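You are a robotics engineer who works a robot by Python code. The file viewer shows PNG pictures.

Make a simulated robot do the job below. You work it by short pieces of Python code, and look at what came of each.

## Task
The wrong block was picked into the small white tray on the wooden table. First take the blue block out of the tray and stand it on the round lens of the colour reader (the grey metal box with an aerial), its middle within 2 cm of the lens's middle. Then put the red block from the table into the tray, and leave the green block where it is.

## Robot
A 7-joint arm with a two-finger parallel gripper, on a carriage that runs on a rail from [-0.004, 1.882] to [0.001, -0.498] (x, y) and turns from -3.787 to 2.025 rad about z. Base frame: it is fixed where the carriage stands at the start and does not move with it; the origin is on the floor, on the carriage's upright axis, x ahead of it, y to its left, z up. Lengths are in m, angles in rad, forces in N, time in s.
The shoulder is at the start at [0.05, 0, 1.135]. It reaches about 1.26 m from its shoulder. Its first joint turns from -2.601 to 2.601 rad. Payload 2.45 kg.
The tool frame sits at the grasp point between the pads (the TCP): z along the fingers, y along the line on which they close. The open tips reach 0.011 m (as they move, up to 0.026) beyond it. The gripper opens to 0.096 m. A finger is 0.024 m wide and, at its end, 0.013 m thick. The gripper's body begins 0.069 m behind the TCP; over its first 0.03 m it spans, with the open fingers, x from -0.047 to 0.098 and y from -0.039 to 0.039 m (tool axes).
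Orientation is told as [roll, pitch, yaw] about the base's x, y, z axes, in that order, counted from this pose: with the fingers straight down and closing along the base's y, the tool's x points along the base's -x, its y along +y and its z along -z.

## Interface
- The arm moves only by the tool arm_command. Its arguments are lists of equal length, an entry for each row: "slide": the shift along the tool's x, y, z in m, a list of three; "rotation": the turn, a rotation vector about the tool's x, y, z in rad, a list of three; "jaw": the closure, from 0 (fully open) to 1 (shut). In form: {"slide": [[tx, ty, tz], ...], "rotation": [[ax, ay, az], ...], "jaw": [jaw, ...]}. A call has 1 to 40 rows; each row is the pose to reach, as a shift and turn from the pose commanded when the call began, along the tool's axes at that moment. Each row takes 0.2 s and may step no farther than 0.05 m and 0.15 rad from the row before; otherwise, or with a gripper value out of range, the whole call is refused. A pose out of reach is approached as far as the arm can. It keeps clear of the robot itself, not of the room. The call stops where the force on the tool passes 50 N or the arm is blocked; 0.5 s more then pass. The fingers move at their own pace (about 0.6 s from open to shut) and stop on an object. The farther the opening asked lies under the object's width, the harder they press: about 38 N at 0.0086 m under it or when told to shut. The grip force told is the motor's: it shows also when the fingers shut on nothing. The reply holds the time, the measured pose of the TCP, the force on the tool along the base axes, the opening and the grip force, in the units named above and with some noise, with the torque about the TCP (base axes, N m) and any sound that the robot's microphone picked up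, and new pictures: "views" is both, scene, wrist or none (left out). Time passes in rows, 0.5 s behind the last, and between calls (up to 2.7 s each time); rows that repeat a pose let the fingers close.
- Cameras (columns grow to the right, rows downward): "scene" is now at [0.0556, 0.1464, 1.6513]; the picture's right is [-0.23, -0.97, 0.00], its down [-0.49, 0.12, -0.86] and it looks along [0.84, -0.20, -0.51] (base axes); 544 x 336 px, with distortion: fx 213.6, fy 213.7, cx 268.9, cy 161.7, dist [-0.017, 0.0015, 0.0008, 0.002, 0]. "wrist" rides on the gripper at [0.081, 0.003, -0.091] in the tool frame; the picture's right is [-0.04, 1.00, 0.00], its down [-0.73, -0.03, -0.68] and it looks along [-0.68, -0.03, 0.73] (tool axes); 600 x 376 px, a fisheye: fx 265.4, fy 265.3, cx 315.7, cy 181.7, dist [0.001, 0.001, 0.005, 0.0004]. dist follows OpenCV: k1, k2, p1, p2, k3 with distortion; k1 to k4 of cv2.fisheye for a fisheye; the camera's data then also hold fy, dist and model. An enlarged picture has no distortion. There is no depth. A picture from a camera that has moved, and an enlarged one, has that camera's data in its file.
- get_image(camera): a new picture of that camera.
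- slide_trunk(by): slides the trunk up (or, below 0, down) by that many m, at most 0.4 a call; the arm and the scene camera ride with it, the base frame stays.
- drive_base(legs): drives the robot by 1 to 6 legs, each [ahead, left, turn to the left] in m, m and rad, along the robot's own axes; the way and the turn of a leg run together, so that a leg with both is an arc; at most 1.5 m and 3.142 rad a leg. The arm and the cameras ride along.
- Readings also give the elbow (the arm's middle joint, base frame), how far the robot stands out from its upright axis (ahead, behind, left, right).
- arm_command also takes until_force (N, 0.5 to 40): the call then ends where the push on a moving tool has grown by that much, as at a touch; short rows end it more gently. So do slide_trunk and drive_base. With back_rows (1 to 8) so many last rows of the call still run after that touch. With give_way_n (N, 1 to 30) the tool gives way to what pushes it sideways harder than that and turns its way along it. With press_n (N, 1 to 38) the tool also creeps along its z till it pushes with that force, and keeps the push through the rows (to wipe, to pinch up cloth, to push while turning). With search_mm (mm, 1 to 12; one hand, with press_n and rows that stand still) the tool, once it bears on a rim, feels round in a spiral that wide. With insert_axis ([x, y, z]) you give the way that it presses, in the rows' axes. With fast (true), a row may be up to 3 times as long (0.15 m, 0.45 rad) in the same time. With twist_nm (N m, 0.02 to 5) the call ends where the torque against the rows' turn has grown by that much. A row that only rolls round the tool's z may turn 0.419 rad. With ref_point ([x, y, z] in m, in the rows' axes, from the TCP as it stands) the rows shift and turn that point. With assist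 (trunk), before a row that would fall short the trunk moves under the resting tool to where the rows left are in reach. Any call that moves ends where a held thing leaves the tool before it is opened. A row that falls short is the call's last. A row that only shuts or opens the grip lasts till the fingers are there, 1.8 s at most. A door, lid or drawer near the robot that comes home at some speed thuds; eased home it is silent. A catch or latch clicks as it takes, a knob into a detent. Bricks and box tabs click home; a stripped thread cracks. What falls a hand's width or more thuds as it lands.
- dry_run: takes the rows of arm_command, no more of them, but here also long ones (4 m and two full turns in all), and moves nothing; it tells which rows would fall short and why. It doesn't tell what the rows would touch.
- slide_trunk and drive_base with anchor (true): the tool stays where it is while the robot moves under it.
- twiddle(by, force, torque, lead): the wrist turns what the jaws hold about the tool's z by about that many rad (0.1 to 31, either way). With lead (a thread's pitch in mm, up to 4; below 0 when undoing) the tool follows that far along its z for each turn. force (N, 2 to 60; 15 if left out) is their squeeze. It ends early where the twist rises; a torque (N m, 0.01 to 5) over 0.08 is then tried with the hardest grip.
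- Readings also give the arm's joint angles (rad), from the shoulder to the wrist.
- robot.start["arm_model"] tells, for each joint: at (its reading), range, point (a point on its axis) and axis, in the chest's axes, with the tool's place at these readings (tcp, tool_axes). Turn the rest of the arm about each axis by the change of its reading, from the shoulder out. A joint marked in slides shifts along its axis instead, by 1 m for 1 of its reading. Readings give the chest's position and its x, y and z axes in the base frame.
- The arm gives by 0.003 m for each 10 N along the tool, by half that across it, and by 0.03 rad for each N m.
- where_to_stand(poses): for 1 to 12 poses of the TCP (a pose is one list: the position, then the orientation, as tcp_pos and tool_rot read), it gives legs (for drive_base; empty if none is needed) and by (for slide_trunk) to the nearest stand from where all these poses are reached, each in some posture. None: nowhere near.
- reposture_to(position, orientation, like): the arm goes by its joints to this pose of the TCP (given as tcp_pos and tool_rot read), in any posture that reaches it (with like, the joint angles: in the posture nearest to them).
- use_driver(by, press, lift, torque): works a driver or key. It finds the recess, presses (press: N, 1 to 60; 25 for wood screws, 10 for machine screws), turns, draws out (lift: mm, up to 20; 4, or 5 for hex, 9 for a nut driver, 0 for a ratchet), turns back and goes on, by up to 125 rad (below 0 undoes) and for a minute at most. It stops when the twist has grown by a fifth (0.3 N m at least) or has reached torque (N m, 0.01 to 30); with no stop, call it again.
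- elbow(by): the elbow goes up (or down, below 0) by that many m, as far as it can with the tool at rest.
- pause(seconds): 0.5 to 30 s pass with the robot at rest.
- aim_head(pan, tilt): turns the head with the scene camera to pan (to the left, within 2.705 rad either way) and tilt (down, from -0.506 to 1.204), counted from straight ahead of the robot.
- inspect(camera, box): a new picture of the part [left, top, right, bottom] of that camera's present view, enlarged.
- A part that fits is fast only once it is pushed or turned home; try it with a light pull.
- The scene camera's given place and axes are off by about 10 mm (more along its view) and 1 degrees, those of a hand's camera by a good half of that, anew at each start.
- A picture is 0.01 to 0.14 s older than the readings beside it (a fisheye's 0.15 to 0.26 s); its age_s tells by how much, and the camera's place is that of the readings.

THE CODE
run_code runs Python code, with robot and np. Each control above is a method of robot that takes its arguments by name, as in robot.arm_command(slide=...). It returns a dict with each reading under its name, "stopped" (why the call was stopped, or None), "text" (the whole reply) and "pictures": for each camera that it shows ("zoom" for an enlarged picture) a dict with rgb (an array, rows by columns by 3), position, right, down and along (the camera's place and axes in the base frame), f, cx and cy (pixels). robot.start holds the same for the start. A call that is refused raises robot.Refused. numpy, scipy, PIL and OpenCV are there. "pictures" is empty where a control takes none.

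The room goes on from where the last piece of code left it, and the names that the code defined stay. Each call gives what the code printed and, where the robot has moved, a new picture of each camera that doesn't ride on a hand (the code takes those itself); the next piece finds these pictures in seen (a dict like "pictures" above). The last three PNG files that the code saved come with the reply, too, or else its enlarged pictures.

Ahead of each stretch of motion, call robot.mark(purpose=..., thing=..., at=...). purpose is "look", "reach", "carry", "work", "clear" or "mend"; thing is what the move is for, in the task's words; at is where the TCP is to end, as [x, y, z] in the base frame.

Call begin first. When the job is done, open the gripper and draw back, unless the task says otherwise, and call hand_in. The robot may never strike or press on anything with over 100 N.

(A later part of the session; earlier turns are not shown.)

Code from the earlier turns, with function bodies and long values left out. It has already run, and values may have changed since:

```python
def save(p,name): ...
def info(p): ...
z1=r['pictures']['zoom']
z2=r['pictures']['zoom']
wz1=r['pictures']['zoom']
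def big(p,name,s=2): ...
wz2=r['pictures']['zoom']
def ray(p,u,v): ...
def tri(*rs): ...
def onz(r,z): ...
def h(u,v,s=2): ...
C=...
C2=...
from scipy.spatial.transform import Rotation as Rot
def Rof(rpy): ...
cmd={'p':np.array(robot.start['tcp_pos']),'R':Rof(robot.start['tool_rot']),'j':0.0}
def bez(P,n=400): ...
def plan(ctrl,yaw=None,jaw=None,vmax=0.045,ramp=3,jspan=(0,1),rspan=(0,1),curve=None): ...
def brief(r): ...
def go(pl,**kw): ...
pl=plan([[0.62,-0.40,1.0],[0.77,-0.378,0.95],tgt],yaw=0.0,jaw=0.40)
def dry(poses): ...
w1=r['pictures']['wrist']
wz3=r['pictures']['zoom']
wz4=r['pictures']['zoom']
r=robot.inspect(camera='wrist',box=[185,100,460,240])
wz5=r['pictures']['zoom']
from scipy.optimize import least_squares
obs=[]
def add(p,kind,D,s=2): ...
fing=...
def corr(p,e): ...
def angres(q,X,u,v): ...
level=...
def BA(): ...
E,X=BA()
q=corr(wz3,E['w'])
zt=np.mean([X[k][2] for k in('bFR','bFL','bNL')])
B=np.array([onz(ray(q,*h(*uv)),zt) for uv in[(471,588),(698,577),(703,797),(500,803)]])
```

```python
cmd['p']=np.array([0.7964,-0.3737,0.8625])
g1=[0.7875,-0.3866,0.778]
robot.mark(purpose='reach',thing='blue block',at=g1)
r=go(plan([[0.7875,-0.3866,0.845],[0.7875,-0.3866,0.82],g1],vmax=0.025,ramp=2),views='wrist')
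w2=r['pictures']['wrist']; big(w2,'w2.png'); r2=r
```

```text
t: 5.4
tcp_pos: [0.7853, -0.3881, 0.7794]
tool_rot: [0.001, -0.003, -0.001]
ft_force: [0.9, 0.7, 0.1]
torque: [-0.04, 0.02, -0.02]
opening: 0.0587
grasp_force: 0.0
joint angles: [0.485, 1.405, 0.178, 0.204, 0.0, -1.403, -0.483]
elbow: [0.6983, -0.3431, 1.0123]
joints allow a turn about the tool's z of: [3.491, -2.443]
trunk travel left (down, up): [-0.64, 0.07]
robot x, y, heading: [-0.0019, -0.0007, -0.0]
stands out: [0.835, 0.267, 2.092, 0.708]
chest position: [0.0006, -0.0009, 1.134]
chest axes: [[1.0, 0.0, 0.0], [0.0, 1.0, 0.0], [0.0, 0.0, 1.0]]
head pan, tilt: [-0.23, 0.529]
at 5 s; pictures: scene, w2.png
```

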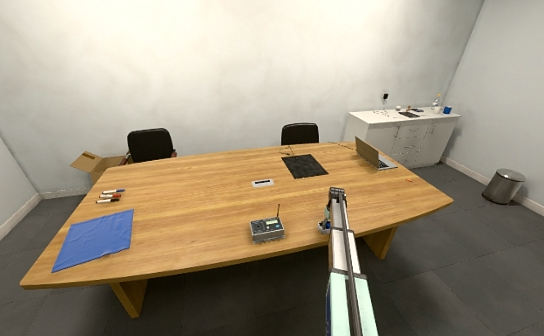

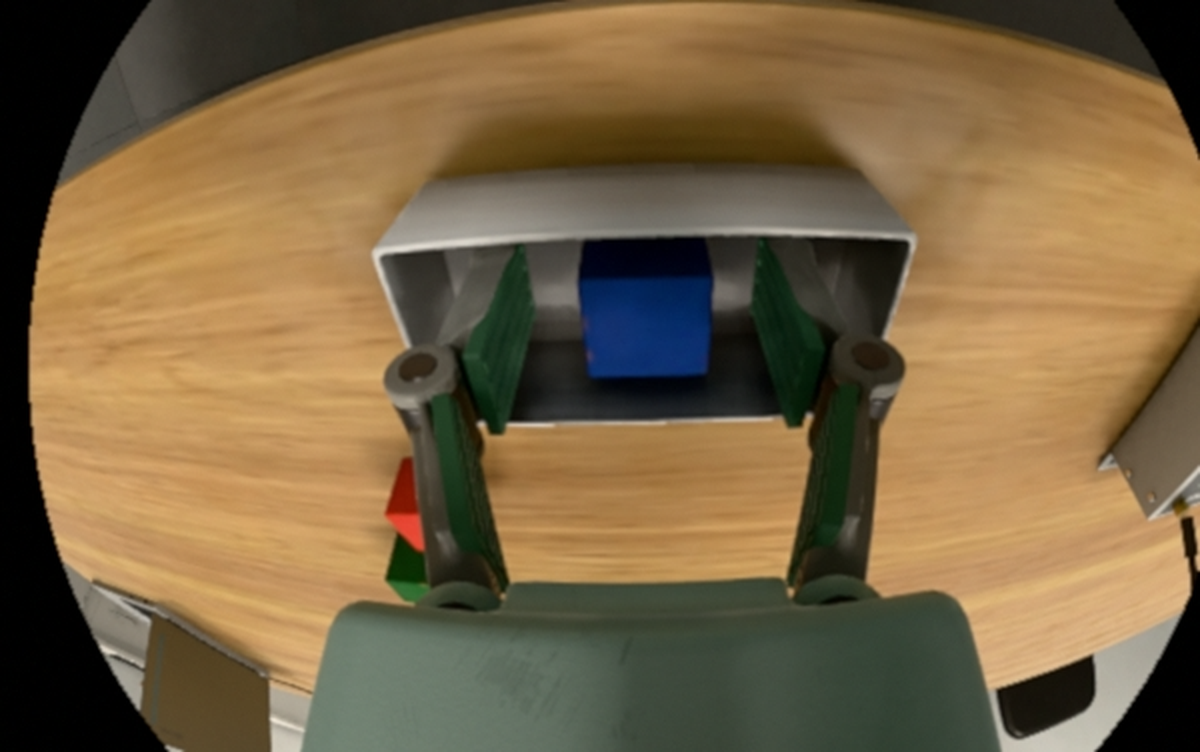

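```python
r=robot.inspect(camera='wrist',box=[180,85,465,250]); wz6=r['pictures']['zoom']; info(wz6); big(wz6,'wz6.png')
def proj(q,P):
    w=np.array(P)-q['position']; return np.array([q['cx']+q['f']*(w@q['right'])/(w@q['along']),q['cy']+q['f']*(w@q['down'])/(w@q['along'])])
q=corr(wz6,E['w'])
for k in ['bFL','bFR','bNL','tNL','tNR','tbNL','tbNR','rNR','rbNR']: print(k,(proj(q,X[k])+.5)*2-.5)
```

```text
{'position': array([ 0.7045, -0.3838,  0.8698]), 'right': array([0.0423, 0.9991, 0.0004]), 'down': array([ 0.7332, -0.0313,  0.6793]), 'along': array([ 0.6787, -0.0284, -0.7339]), 'f': 478.3, 'cx': 282.1, 'cy': 331.9, 'age_s': 0.194} (600, 600, 3)
bFL [717.0068 683.8284]
bFR [505.6407 687.5631]
bNL [733.7252 502.5547]
tNL [1167.5292  399.5548]
tNR [ 71.7588 436.4359]
tbNL [1040.501   270.6582]
tbNR [176.9332 305.4801]
rNR [ 83.6072 967.6456]
rbNR [130.7996 850.0991]
at 5 s; pictures: wz6.png
```

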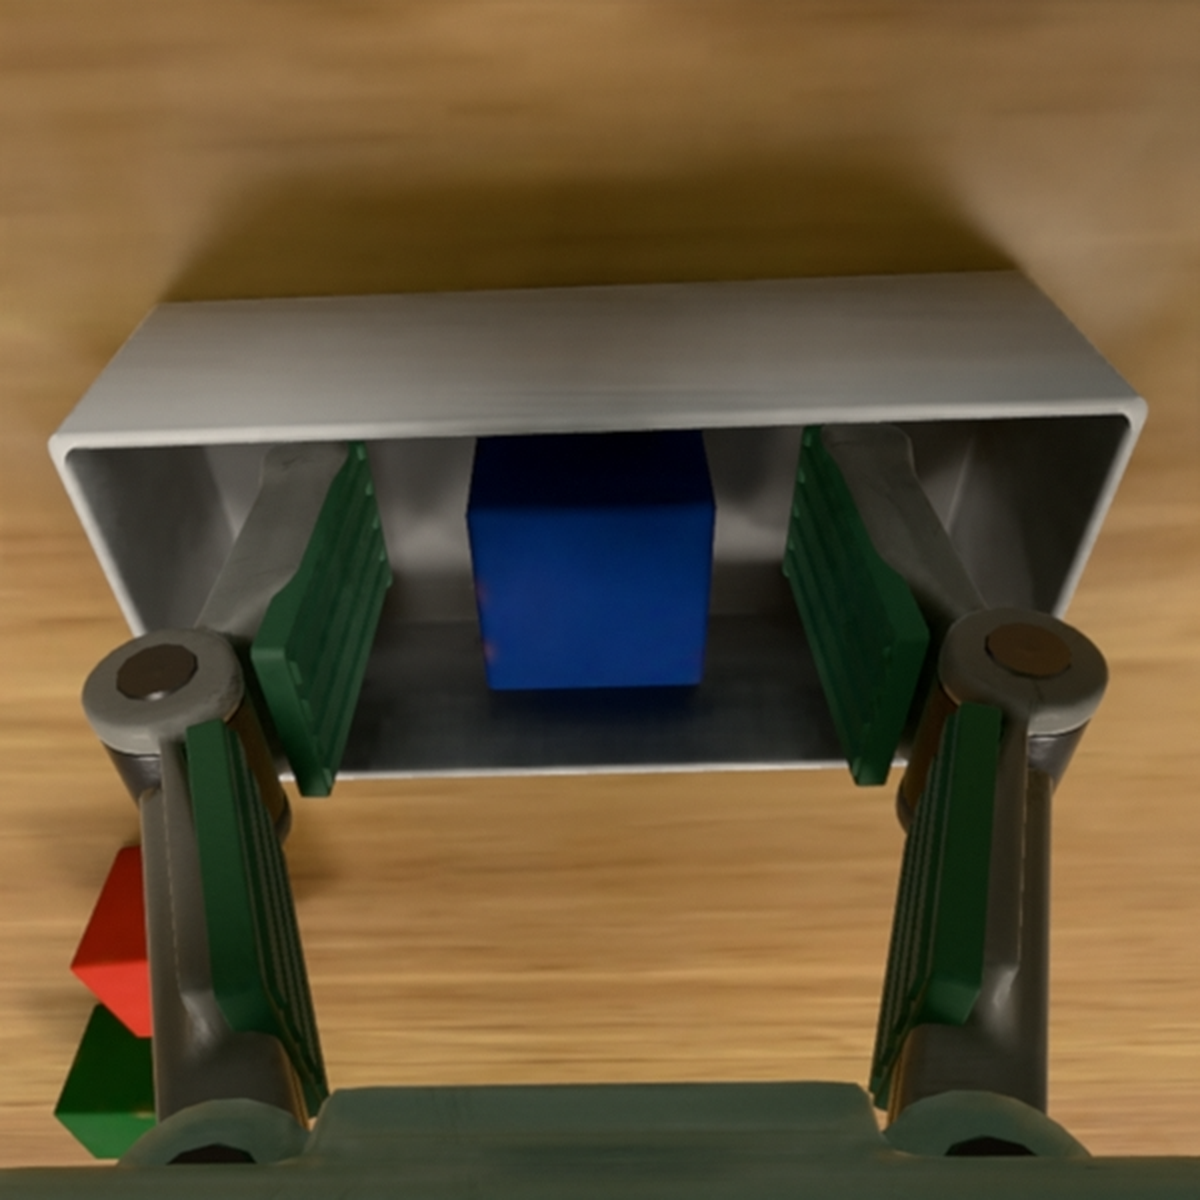

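```python
def grip(j,**kw):
    r=robot.arm_command(slide=[[0,0,0]],rotation=[[0,0,0]],jaw=[j],**kw); cmd['j']=j; brief(r); return r
r=grip(0.80)
if 0.023<r['opening']<0.031 and r['grasp_force']>8:
    robot.mark(purpose='carry',thing='blue block',at=[0.848,0.0,0.825])
    p0=cmd['p']
    a=np.array([0.795,-0.32,0.882]); b=np.array([0.848,0.0,0.872])
    curve=np.vstack([bez([p0,p0+[0,0,0.04]]),bez([p0+[0,0,0.04],[p0[0],p0[1],0.878],a])[1:],bez([a,[0.808,-0.20,0.889],[0.84,-0.04,0.89],b])[1:]])
    r=go(plan(None,curve=curve,vmax=0.042),views='wrist'); r3=r
    big(r['pictures']['wrist'],'w3.png')
    r=robot.inspect(camera='wrist',box=[180,30,420,240]); wz7=r['pictures']['zoom']; info(wz7); big(wz7,'wz7.png')
```

```text
{'stopped': None, 't': 6.2, 'tcp_pos': [0.7853, -0.3882, 0.7792], 'tool_rot': [0.001, -0.003, -0.001], 'ft_force': [-0.9, 0.6, -0.1], 'torque': [0.01, 0.05, -0.03], 'opening': 0.0292, 'grasp_force': 33.7}
t: 9.8
tcp_pos: [0.8491, 0.001, 0.8715]
tool_rot: [0.001, -0.003, -0.001]
ft_force: [0.4, -0.6, 0.1]
torque: [-0.04, -0.03, 0.01]
opening: 0.0292
grasp_force: 33.0
joint angles: [0.0, 1.511, 0.159, 0.182, 0.0, -1.51, 0.003]
elbow: [0.7477, 0.0031, 1.0908]
joints allow a turn about the tool's z of: [2.967, -2.967]
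trunk travel left (down, up): [-0.64, 0.07]
robot x, y, heading: [-0.0019, -0.0007, -0.0]
stands out: [0.895, 0.267, 2.092, 0.708]
chest position: [0.0006, -0.0009, 1.134]
chest axes: [[1.0, 0.0, 0.0], [0.0, 1.0, 0.0], [0.0, 0.0, 1.0]]
head pan, tilt: [-0.23, 0.529]
{'position': array([0.7668, 0.0049, 0.962 ]), 'right': array([ 0.0426,  0.9991, -0.0004]), 'down': array([ 0.7323, -0.031 ,  0.6803]), 'along': array([ 0.6797, -0.0294, -0.733 ]), 'f': 540.3, 'cx': 345.9, 'cy': 427.1, 'age_s': 0.176} (600, 600, 3)
at 10 s; pictures: scene, w3.png, wz7.png
```

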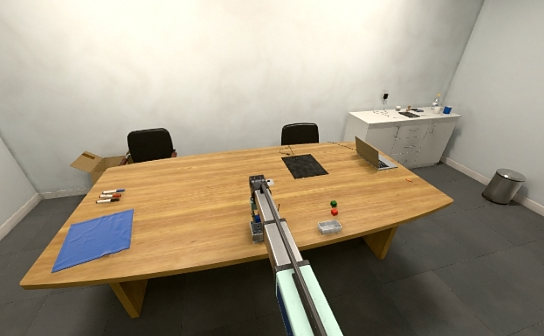

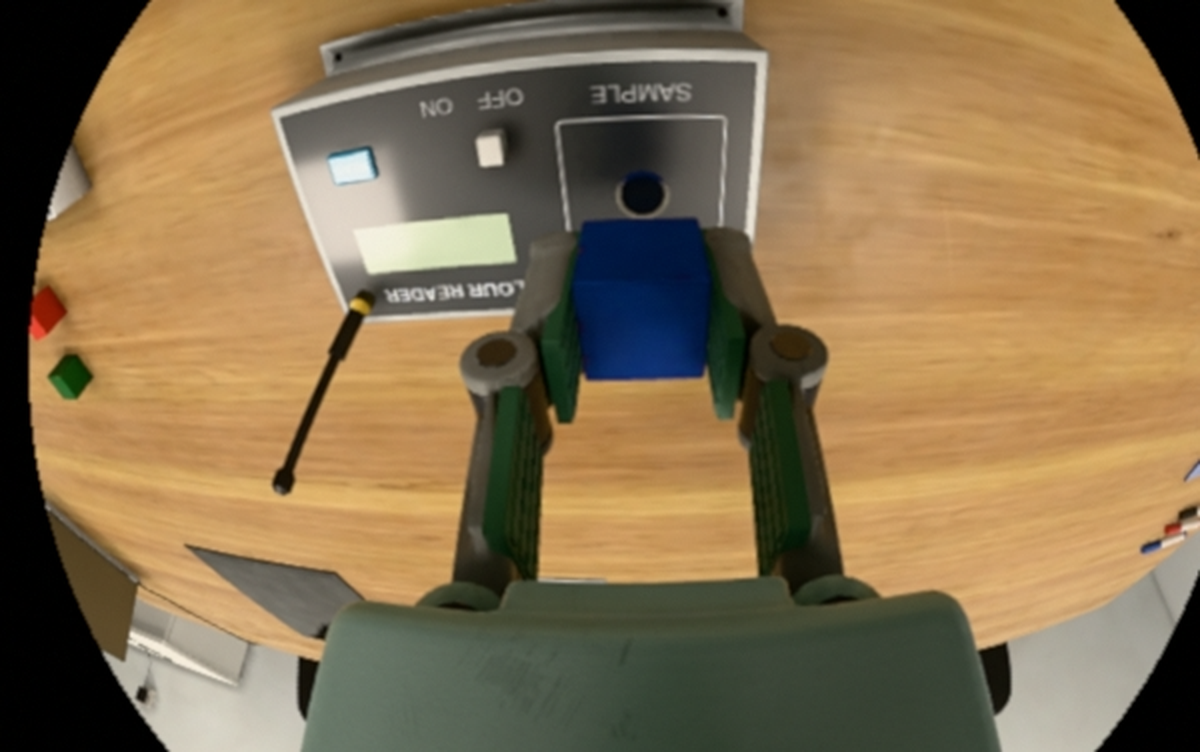

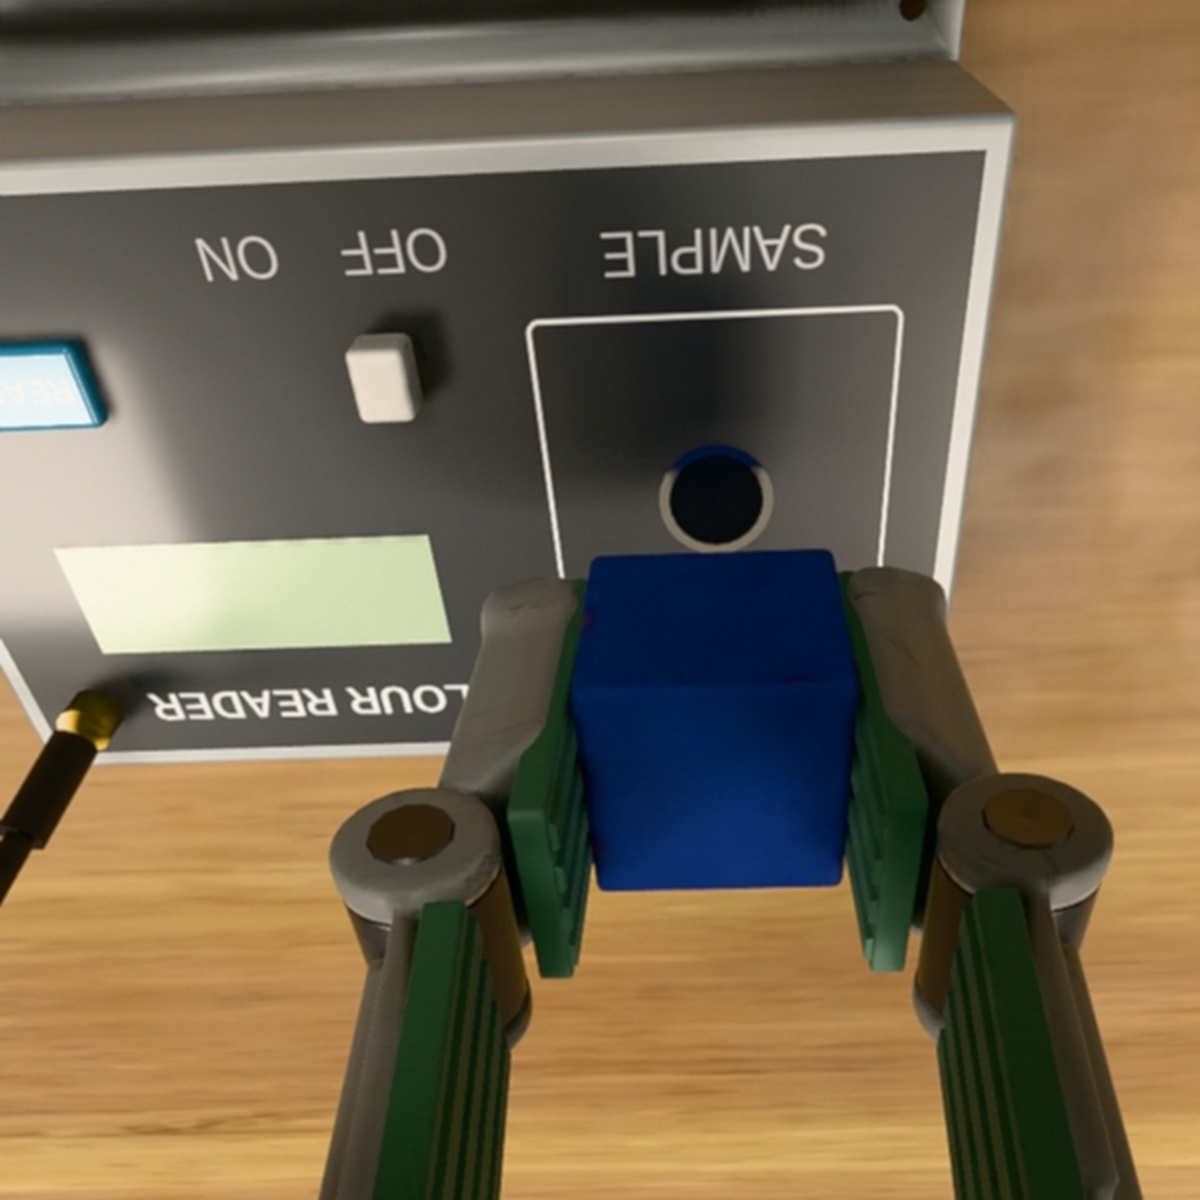

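```python
add(wz7,'w',{'lens':(716,499),'NL':(1016,115),'sw':(384,384)})
E,X=BA()
q=corr(wz7,E['w'])
print('lens',onz(ray(q,*h(716,499)),X['lens'][2]))
def cubefit(q,D,x0,side=0.0292):
    def f(x):
        Rz=Rot.from_euler('z',x[3]).as_matrix()
        return np.concatenate([proj(q,x[:3]+Rz@np.array(s)*side/2)-np.array(h(*uv)) for s,uv in D])
    s=least_squares(f,x0); return s.x,np.abs(s.fun).max()
print(cubefit(q,[((-1,-1,-1),(591,558)),((-1,1,-1),(833,550)),((-1,-1,1),(571,687)),((-1,1,1),(858,681)),((1,-1,1),(599,890)),((1,1,1),(842,884))],[0.85,0,0.85,0]))
print(cmd['p'])
```

```text
cost 10.259438753403685 scene [ 0.0054 -0.0033 -0.0083  0.0078  0.0104 -0.0023] wrist [-0.0049  0.0039  0.0061  0.0017 -0.0007 -0.005 ] fing [ 0.0112  0.0112  0.0235 -0.018 ]
FL [0.8971 0.0385 0.7938] [0.0012 0.0011 0.0047]
FR [ 0.8978 -0.1292  0.7936] [0.0011 0.0009 0.0047]
NL [0.7997 0.0395 0.794 ] [0.0008 0.0005 0.0047]
NR [ 0.8003 -0.1295  0.7936] [0.0009 0.0009 0.0046]
ant [ 0.906  -0.1292  0.8728] [0.0011 0.001  0.0046]
bFL [ 0.8016 -0.3721  0.7747] [0.0011 0.0005 0.0048]
bFR [ 0.8017 -0.4008  0.7743] [0.0011 0.0006 0.0049]
bNL [ 0.7731 -0.3721  0.7742] [0.0009 0.0005 0.0048]
gbNL [ 0.9437 -0.492   0.7448] [0.0021 0.0013 0.0047]
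gbNR [ 0.9439 -0.52    0.7447] [0.0021 0.0014 0.0047]
lens [ 0.8494 -0.0002  0.7942] [0.0008 0.0005 0.0047]
rFL [ 0.9004 -0.4571  0.772 ] [0.0021 0.0012 0.0048]
rFR [ 0.9048 -0.4852  0.7719] [0.0021 0.0012 0.0048]
rNL [ 0.8723 -0.4606  0.7721] [0.002  0.0012 0.0048]
rNR [ 0.8766 -0.4891  0.772 ] [0.002  0.0012 0.0048]
rbNL [ 0.8718 -0.4614  0.7448] [0.0018 0.0012 0.0047]
rbNR [ 0.8758 -0.4888  0.7447] [0.0012 0.0009 0.0047]
read [ 0.8269 -0.1003  0.7978] [0.001  0.001  0.0047]
sw [ 0.8271 -0.0472  0.8017] [0.0008 0.0005 0.0046]
tFL [ 0.8148 -0.3297  0.7785] [0.001  0.0005 0.0047]
tFR [ 0.8151 -0.4429  0.7784] [0.001  0.0007 0.0047]
tNL [ 0.7596 -0.33    0.7785] [0.0008 0.0005 0.0047]
tNR [ 0.7596 -0.4428  0.7784] [0.0008 0.0006 0.0047]
tbNL [ 0.7591 -0.3309  0.7449] [0.0008 0.0006 0.0047]
tbNR [ 0.7594 -0.4418  0.7449] [0.0008 0.0007 0.0047]
lens [ 0.8495 -0.0002  0.7942]
(array([ 0.8509, -0.001 ,  0.8523, -0.0028]), np.float64(1.5174873731288017))
[0.848 0.    0.872]
at 10 s; pictures: none, as the robot has not moved
```

```python
def setdown(dxy,dz,extra=0.006,f=3.0):
    zs=list(np.arange(0.005,dz-0.005,0.005)); z=zs[-1]
    while z<dz+extra: z+=0.0015; zs.append(z)
    sl=[(cmd['R'].T@np.r_[np.array(dxy)*min(1,z/(0.5*dz)),-z]).tolist() for z in zs]
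    r=robot.arm_command(slide=sl,rotation=[[0,0,0]]*len(sl),jaw=[cmd['j']]*len(sl),until_force=f,views='wrist')
    print(r['text']); cmd['p']=np.array(r['tcp_pos']); return r
robot.mark(purpose='carry',thing='blue block',at=[0.8475,0.001,0.828])
r=setdown([-0.0012,0.0006],0.0435); big(r['pictures']['wrist'],'w4.png'); r4=r
```

```text
t: 13.7
tcp_pos: [0.8469, 0.0001, 0.8266]
tool_rot: [0.001, -0.003, -0.001]
ft_force: [0.9, 0.2, 0.6]
torque: [0.03, -0.02, -0.02]
opening: 0.0292
grasp_force: 33.5
joint angles: [0.0, 1.457, 0.159, 0.182, 0.0, -1.456, 0.002]
elbow: [0.7457, -0.0007, 1.0554]
joints allow a turn about the tool's z of: [2.967, -2.967]
trunk travel left (down, up): [-0.64, 0.07]
robot x, y, heading: [-0.0019, -0.0007, -0.0]
stands out: [0.893, 0.267, 2.092, 0.708]
chest position: [0.0006, -0.0009, 1.134]
chest axes: [[1.0, 0.0, 0.0], [0.0, 1.0, 0.0], [0.0, 0.0, 1.0]]
head pan, tilt: [-0.23, 0.529]
stopped in row 17: the force on the tool changed by as much as was asked; the commanded pose now lies on the row's line, as far along as the tool got
at 14 s; pictures: scene, w4.png
```

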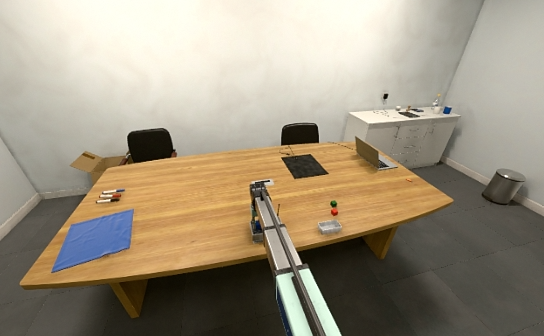

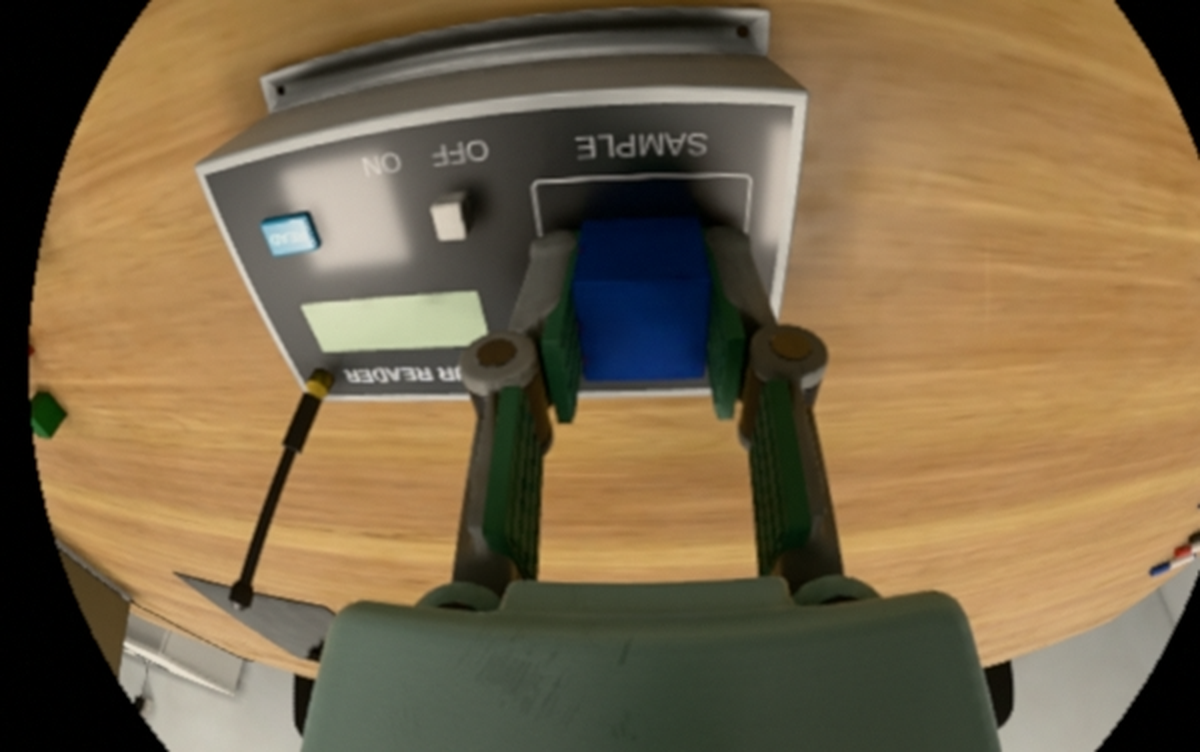

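```python
p0=cmd['p'].copy()
up=p0+[0,-0.006,0.06]
robot.mark(purpose='clear',thing='blue block',at=up.tolist())
rows,end,P=plan([p0+[0,0,0.03],p0+[0,0,0.05],up],vmax=0.035,ramp=1)
rows={'slide':[[0,0,0]]+rows['slide'],'rotation':[[0,0,0]]+rows['rotation'],'jaw':[0.40]*(len(P)+1)}; end['j']=0.40
r=go((rows,end,P),views='wrist'); big(r['pictures']['wrist'],'w5.png'); w5=r['pictures']['wrist']
if not r['stopped'] and r['opening']>0.05:
    robot.mark(purpose='reach',thing='red block',at=[0.8885,-0.473,0.777])
    r=go(plan([[0.846,-0.03,0.94],[0.84,-0.25,0.94],[0.885,-0.46,0.92],[0.888,-0.473,0.85]],yaw=0.14,jaw=0.35,vmax=0.045,ramp=2),views='wrist'); r6=r
    big(r['pictures']['wrist'],'w6.png')
    r=robot.inspect(camera='wrist',box=[220,20,420,200]); wz8=r['pictures']['zoom']; info(wz8); big(wz8,'wz8.png')
```

```text
t: 15.5
tcp_pos: [0.8464, -0.0062, 0.8846]
tool_rot: [0.001, -0.003, -0.001]
ft_force: [0.1, -0.7, 0.4]
torque: [0.01, -0.01, 0.02]
opening: 0.0571
grasp_force: 0.1
joint angles: [0.007, 1.531, 0.157, 0.18, 0.0, -1.527, -0.005]
elbow: [0.7461, -0.0061, 1.106]
joints allow a turn about the tool's z of: [2.967, -2.967]
trunk travel left (down, up): [-0.64, 0.07]
robot x, y, heading: [-0.0019, -0.0007, -0.0]
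stands out: [0.893, 0.267, 2.092, 0.708]
chest position: [0.0006, -0.0009, 1.134]
chest axes: [[1.0, 0.0, 0.0], [0.0, 1.0, 0.0], [0.0, 0.0, 1.0]]
head pan, tilt: [-0.23, 0.529]
t: 18.8
tcp_pos: [0.8866, -0.4746, 0.8491]
tool_rot: [-0.002, 0.004, 0.137]
ft_force: [-0.1, -0.1, -0.1]
torque: [0.0, -0.03, 0.0]
opening: 0.0633
grasp_force: 0.0
joint angles: [0.515, 1.501, 0.243, 0.262, -0.005, -1.504, -0.651]
elbow: [0.7996, -0.4263, 1.0763]
joints allow a turn about the tool's z of: [3.665, -2.269]
trunk travel left (down, up): [-0.64, 0.07]
robot x, y, heading: [-0.0019, -0.0007, -0.0]
stands out: [0.938, 0.267, 2.092, 0.708]
chest position: [0.0005, -0.0009, 1.134]
chest axes: [[1.0, 0.0, 0.0001], [0.0, 1.0, 0.0], [-0.0001, 0.0, 1.0]]
head pan, tilt: [-0.23, 0.529]
{'position': array([ 0.8067, -0.4796,  0.9411]), 'right': array([-0.0962,  0.9954, -0.0018]), 'down': array([0.7349, 0.0722, 0.6743]), 'along': array([ 0.6713,  0.0636, -0.7385]), 'f': 656.2, 'cx': 285.4, 'cy': 519.6, 'age_s': 0.189} (600, 600, 3)
at 19 s; pictures: scene, w5.png, w6.png, wz8.png
```

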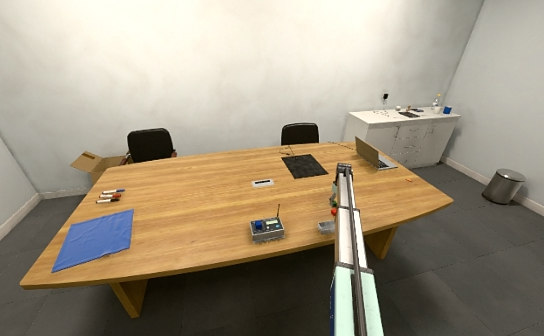

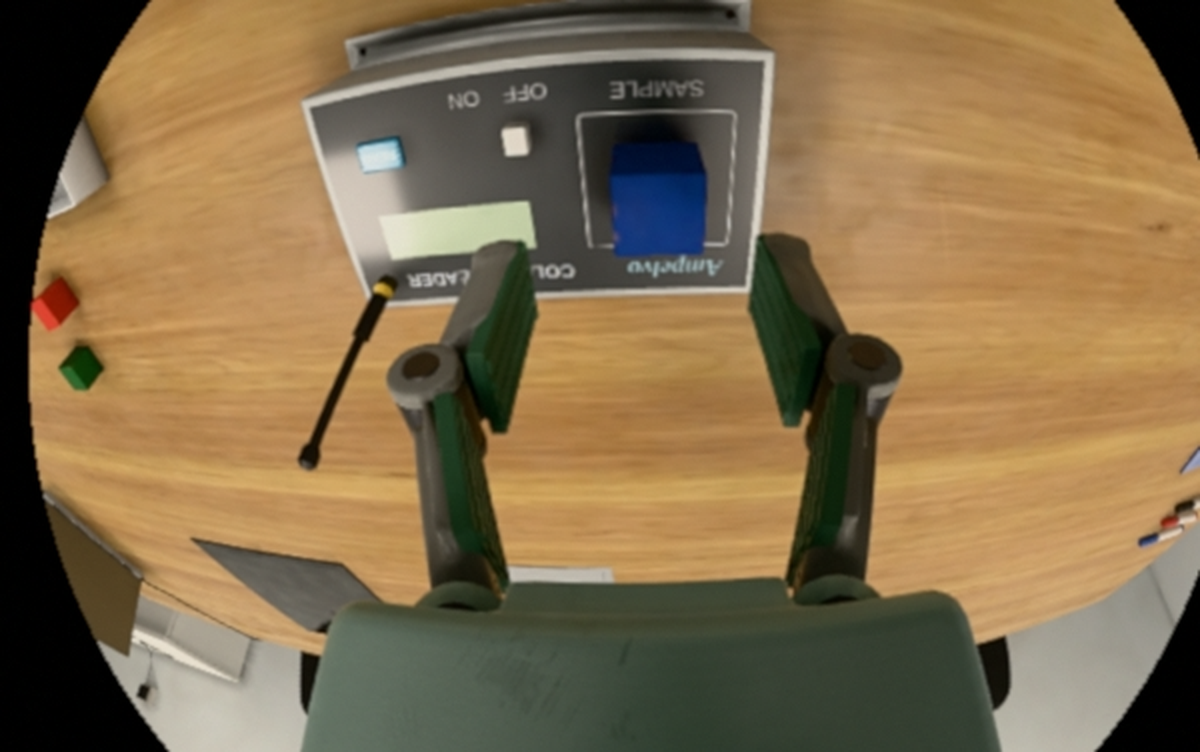

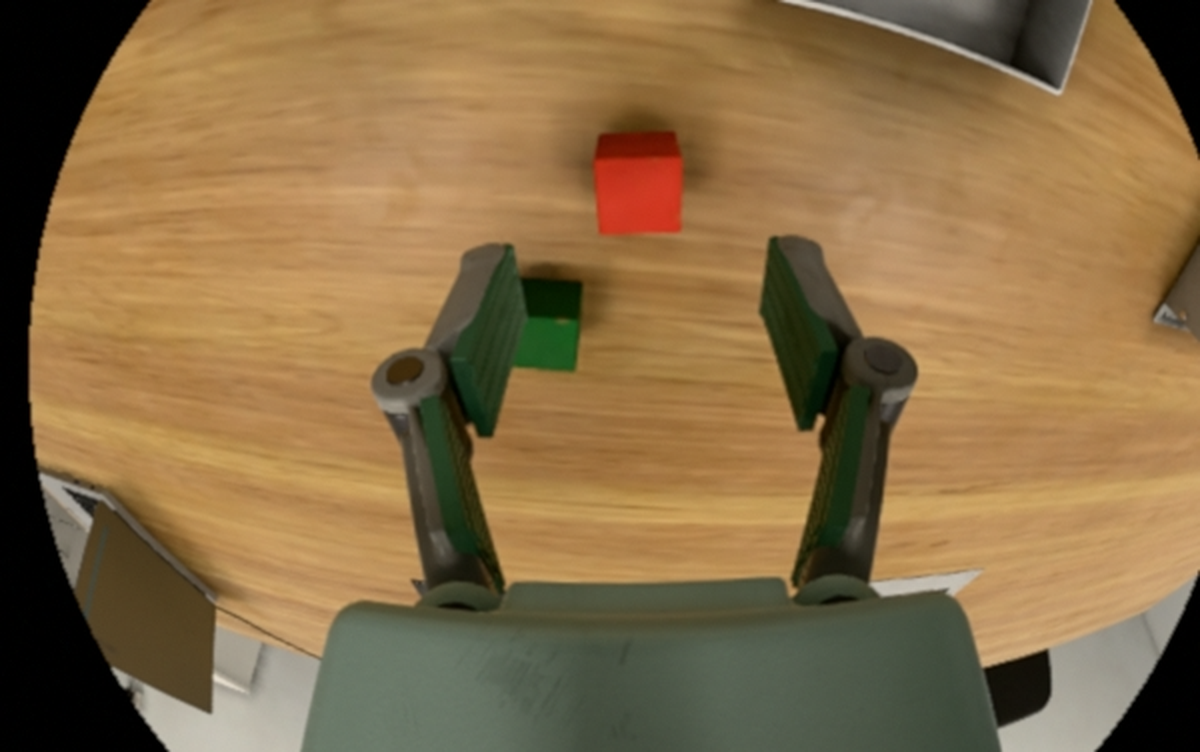

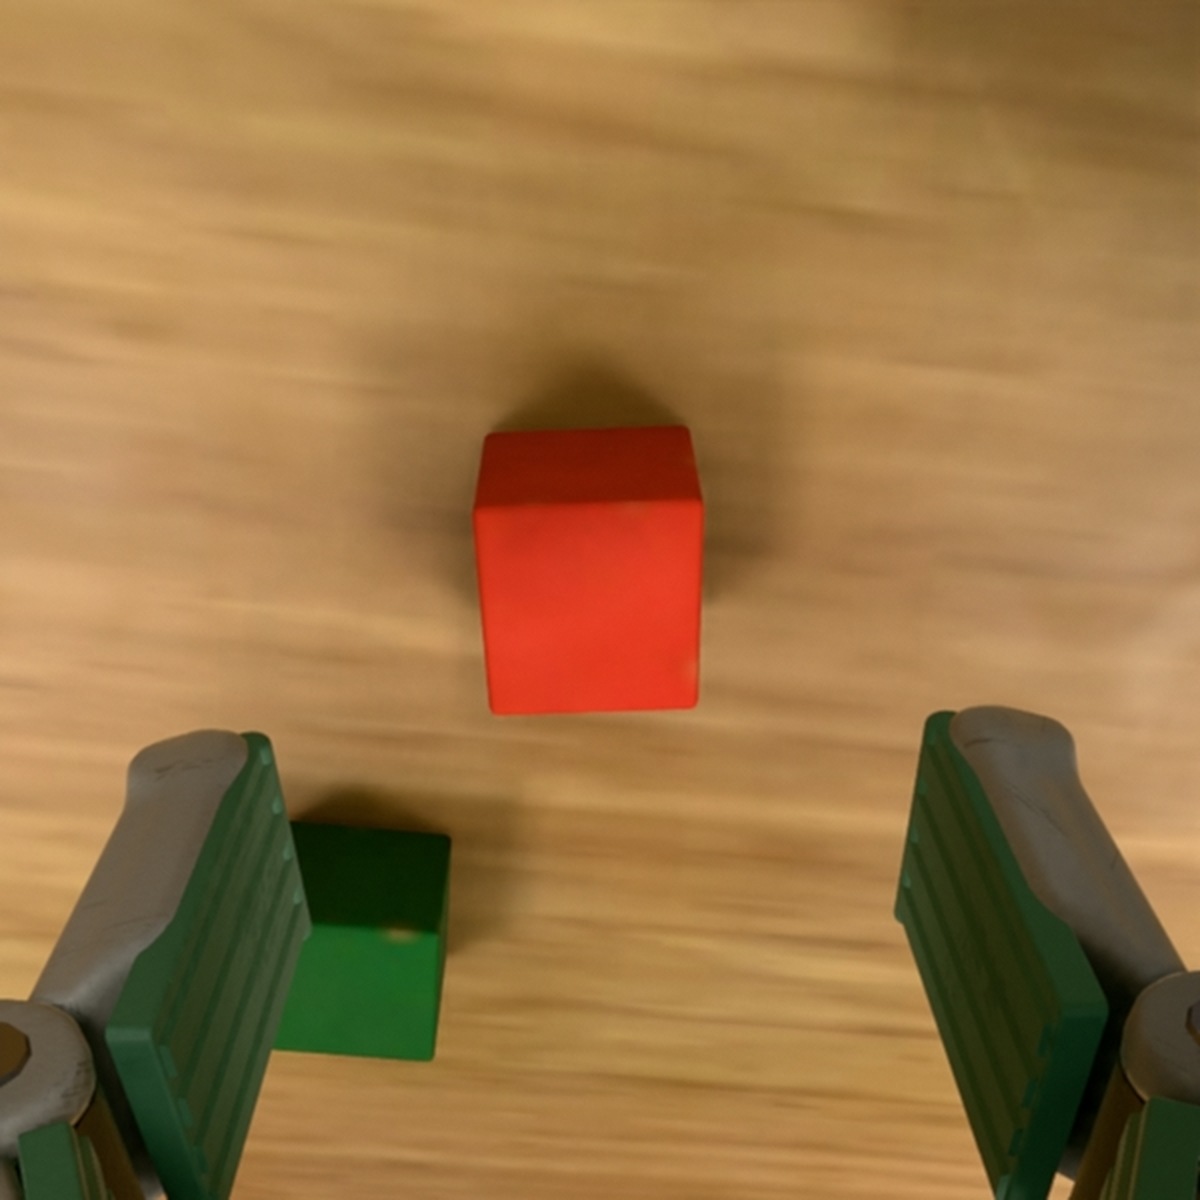

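```python
q=corr(wz8,E['w'])
xr,e=cubefit(q,[((-1,-1,-1),(485,433)),((-1,1,-1),(689,425)),((-1,-1,1),(472,508)),((-1,1,1),(704,499)),((1,-1,1),(492,716)),((1,1,1),(697,708))],[0.888,-0.473,0.76,0.14]); print(xr,e)
if np.linalg.norm(xr[:3]-[0.8885,-0.473,0.758])<0.008 and abs(xr[3]-0.137)<0.05:
    cmd['p']=np.array(r6['tcp_pos'])
    g2=[xr[0],xr[1],0.776]
    robot.mark(purpose='reach',thing='red block',at=[float(v) for v in g2])
    r=go(plan([[g2[0],g2[1],0.82],g2],vmax=0.025,ramp=2))
    if not r['stopped'] and np.linalg.norm(r['ft_force'])<4:
        r=grip(0.80,views='wrist'); big(r['pictures']['wrist'],'w7.png'); r7=r
        r=robot.inspect(camera='wrist',box=[180,30,420,240]); wz9=r['pictures']['zoom']; big(wz9,'wz9.png')
```

```text
[ 0.89   -0.4745  0.7556  0.1407] 0.5942843833788629
t: 20.2
tcp_pos: [0.8899, -0.474, 0.7775]
tool_rot: [-0.002, 0.004, 0.137]
ft_force: [-0.1, 0.0, -0.8]
torque: [0.02, 0.03, -0.01]
opening: 0.0633
grasp_force: 0.1
joint angles: [0.511, 1.426, 0.248, 0.267, -0.005, -1.429, -0.648]
elbow: [0.8051, -0.424, 1.0089]
joints allow a turn about the tool's z of: [3.665, -2.269]
trunk travel left (down, up): [-0.64, 0.07]
robot x, y, heading: [-0.0019, -0.0007, -0.0]
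stands out: [0.942, 0.267, 2.092, 0.708]
chest position: [0.0006, -0.0009, 1.134]
chest axes: [[1.0, 0.0, 0.0], [0.0, 1.0, 0.0], [0.0, 0.0, 1.0]]
head pan, tilt: [-0.23, 0.529]
{'stopped': None, 't': 21.2, 'tcp_pos': [0.8899, -0.474, 0.7775], 'tool_rot': [-0.002, 0.004, 0.137], 'ft_force': [-0.6, -0.4, -0.4], 'torque': [0.01, 0.04, 0.02], 'opening': 0.0295, 'grasp_force': 34.5}
at 21 s; pictures: scene, w7.png, wz9.png
```

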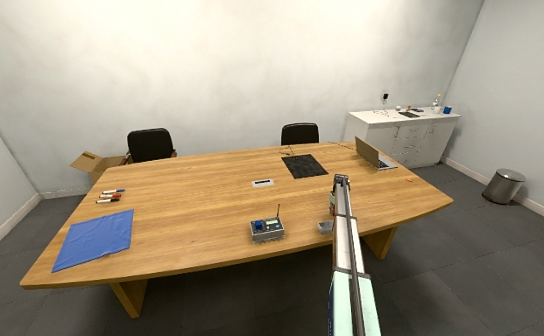

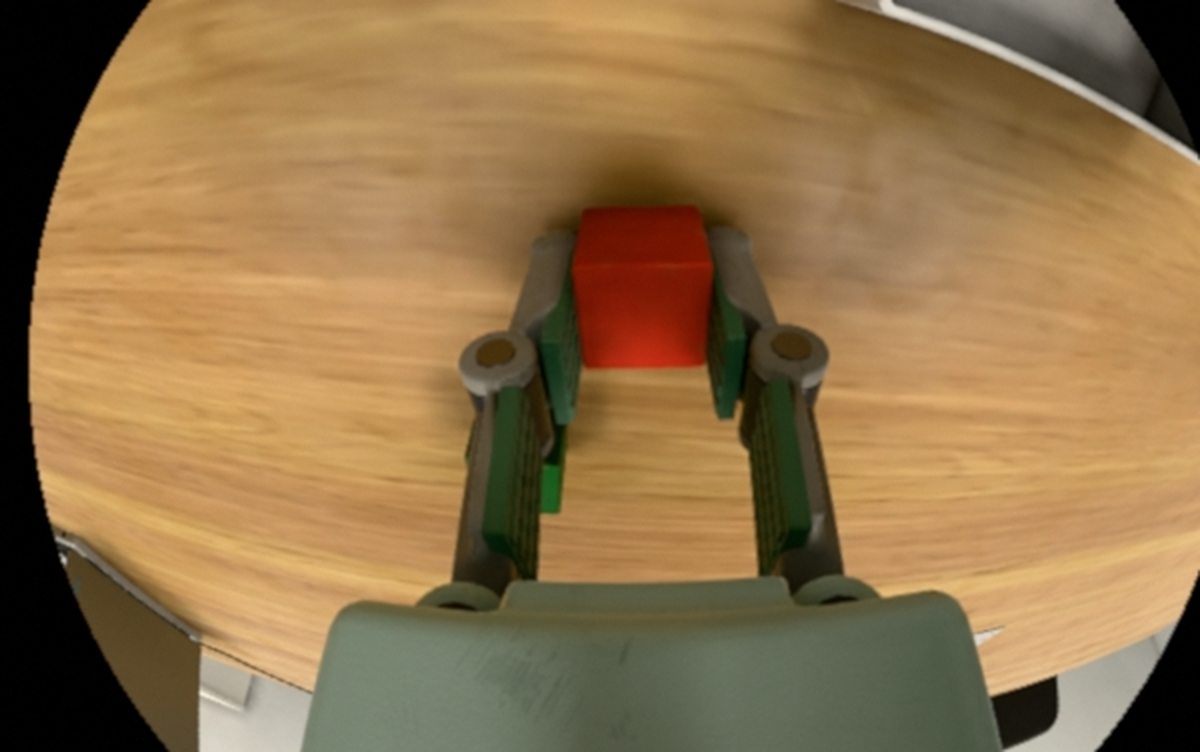

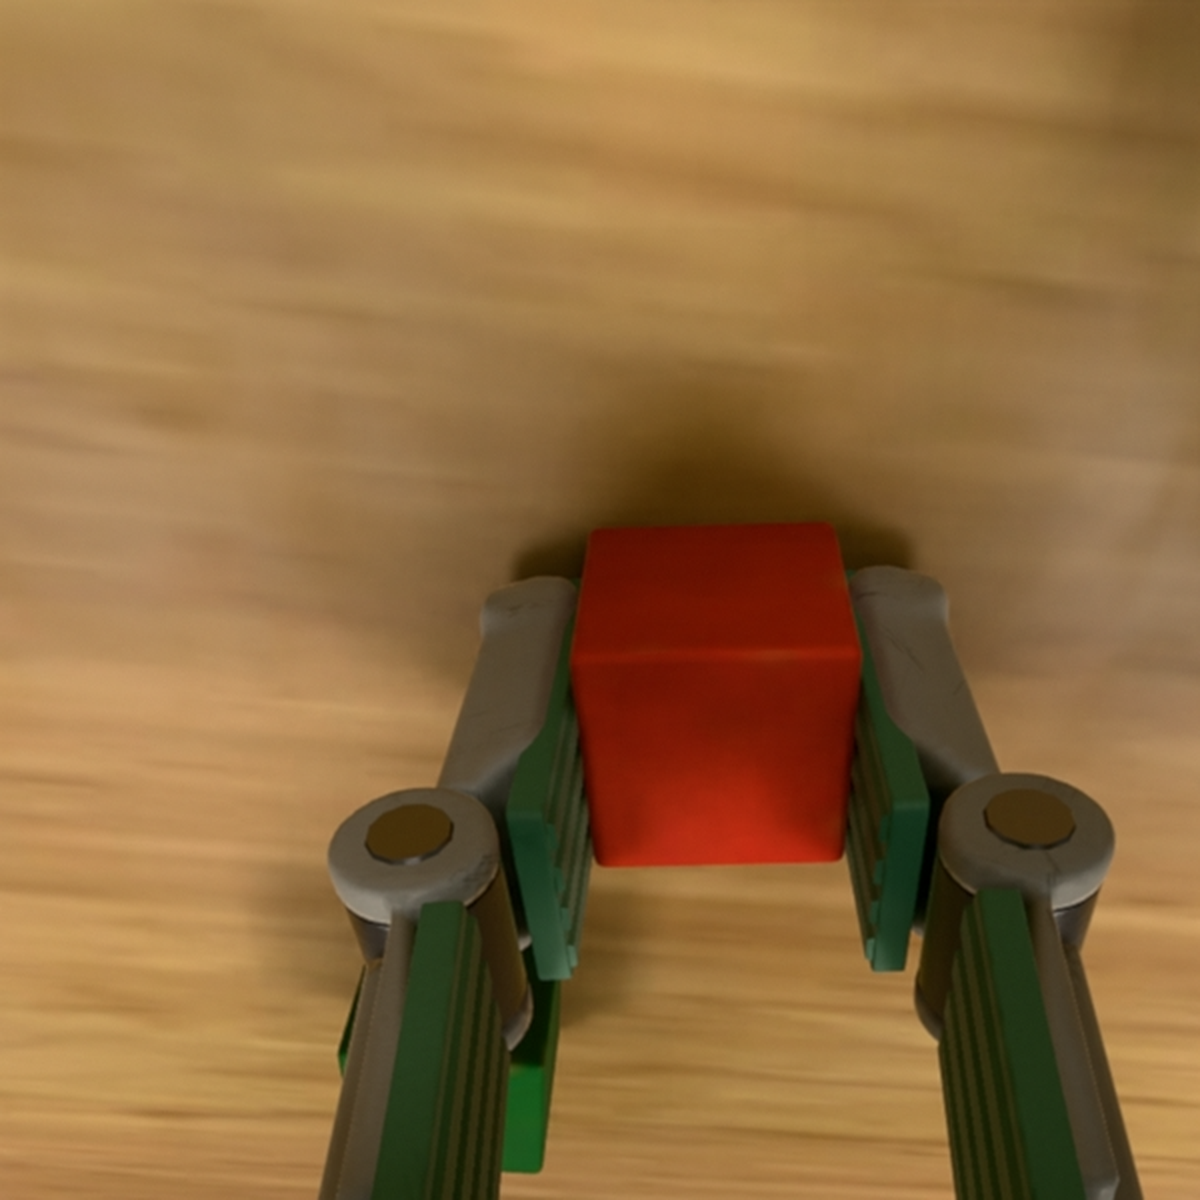

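```python
def fproj(p,P):
    q=corr(p,E['w']); w=np.array(P)-q['position']; x,y,z=w@q['right'],w@q['down'],w@q['along']
    rr=np.hypot(x,y); th=np.arctan2(rr,z); k=p['dist']; td=th*(1+k[0]*th**2+k[1]*th**4+k[2]*th**6+k[3]*th**8)
    return np.array([p['cx']+p['f']*td*x/rr,p['cy']+p['fy']*td*y/rr])
uv=(fproj(r6['pictures']['wrist'],X['tFL'])+.5)*2-.5; print('tray corner predicted',uv,'seen (1060,93)')
if np.linalg.norm(uv-[1060,93])<14:
    cmd['p']=np.array(r7['tcp_pos']); p0=cmd['p'].copy(); T=np.array([0.788,-0.3868])
    robot.mark(purpose='carry',thing='red block',at=[0.788,-0.3868,0.7795])
    curve=np.vstack([bez([p0,[p0[0],p0[1],0.80]]),bez([[p0[0],p0[1],0.80],[p0[0],p0[1],0.86],[T[0],T[1],0.885],[T[0],T[1],0.828]])[1:],bez([[T[0],T[1],0.828],[T[0],T[1],0.798]])[1:]])
    r=go(plan(None,curve=curve,yaw=0.003,vmax=0.03,ramp=3,rspan=(0.15,0.7)),views='wrist'); big(r['pictures']['wrist'],'w8.png')
    if not r['stopped'] and np.linalg.norm(r['ft_force'])<3:
        r=setdown([0,0],r['tcp_pos'][2]-0.7795); big(r['pictures']['wrist'],'w9.png')
```

```text
tray corner predicted [1064.0853   95.5218] seen (1060,93)
t: 23.9
tcp_pos: [0.7885, -0.3862, 0.7981]
tool_rot: [0.004, 0.001, 0.001]
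ft_force: [-0.3, 0.2, 0.4]
torque: [-0.02, -0.01, 0.01]
opening: 0.0294
grasp_force: 34.5
joint angles: [0.483, 1.428, 0.182, 0.201, 0.003, -1.428, -0.485]
elbow: [0.6995, -0.3411, 1.0264]
joints allow a turn about the tool's z of: [3.491, -2.443]
trunk travel left (down, up): [-0.64, 0.07]
robot x, y, heading: [-0.0019, -0.0007, -0.0]
stands out: [0.838, 0.267, 2.092, 0.708]
chest position: [0.0006, -0.0009, 1.134]
chest axes: [[1.0, 0.0, 0.0], [0.0, 1.0, 0.0], [0.0, 0.0, 1.0]]
head pan, tilt: [-0.23, 0.529]
t: 26.5
tcp_pos: [0.789, -0.3865, 0.7791]
tool_rot: [0.004, 0.001, 0.001]
ft_force: [-0.4, -0.9, 1.1]
torque: [0.01, -0.01, 0.03]
opening: 0.0294
grasp_force: 34.5
joint angles: [0.482, 1.407, 0.183, 0.202, 0.003, -1.408, -0.485]
elbow: [0.7, -0.3412, 1.014]
joints allow a turn about the tool's z of: [3.491, -2.443]
trunk travel left (down, up): [-0.64, 0.07]
robot x, y, heading: [-0.0019, -0.0007, -0.0]
stands out: [0.839, 0.267, 2.092, 0.708]
chest position: [0.0006, -0.0009, 1.134]
chest axes: [[1.0, 0.0, 0.0], [0.0, 1.0, 0.0], [0.0, 0.0, 1.0]]
head pan, tilt: [-0.23, 0.529]
stopped in row 11: the force on the tool changed by as much as was asked; the commanded pose now lies on the row's line, as far along as the tool got
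at 26 s; pictures: scene, w8.png, w9.png
```

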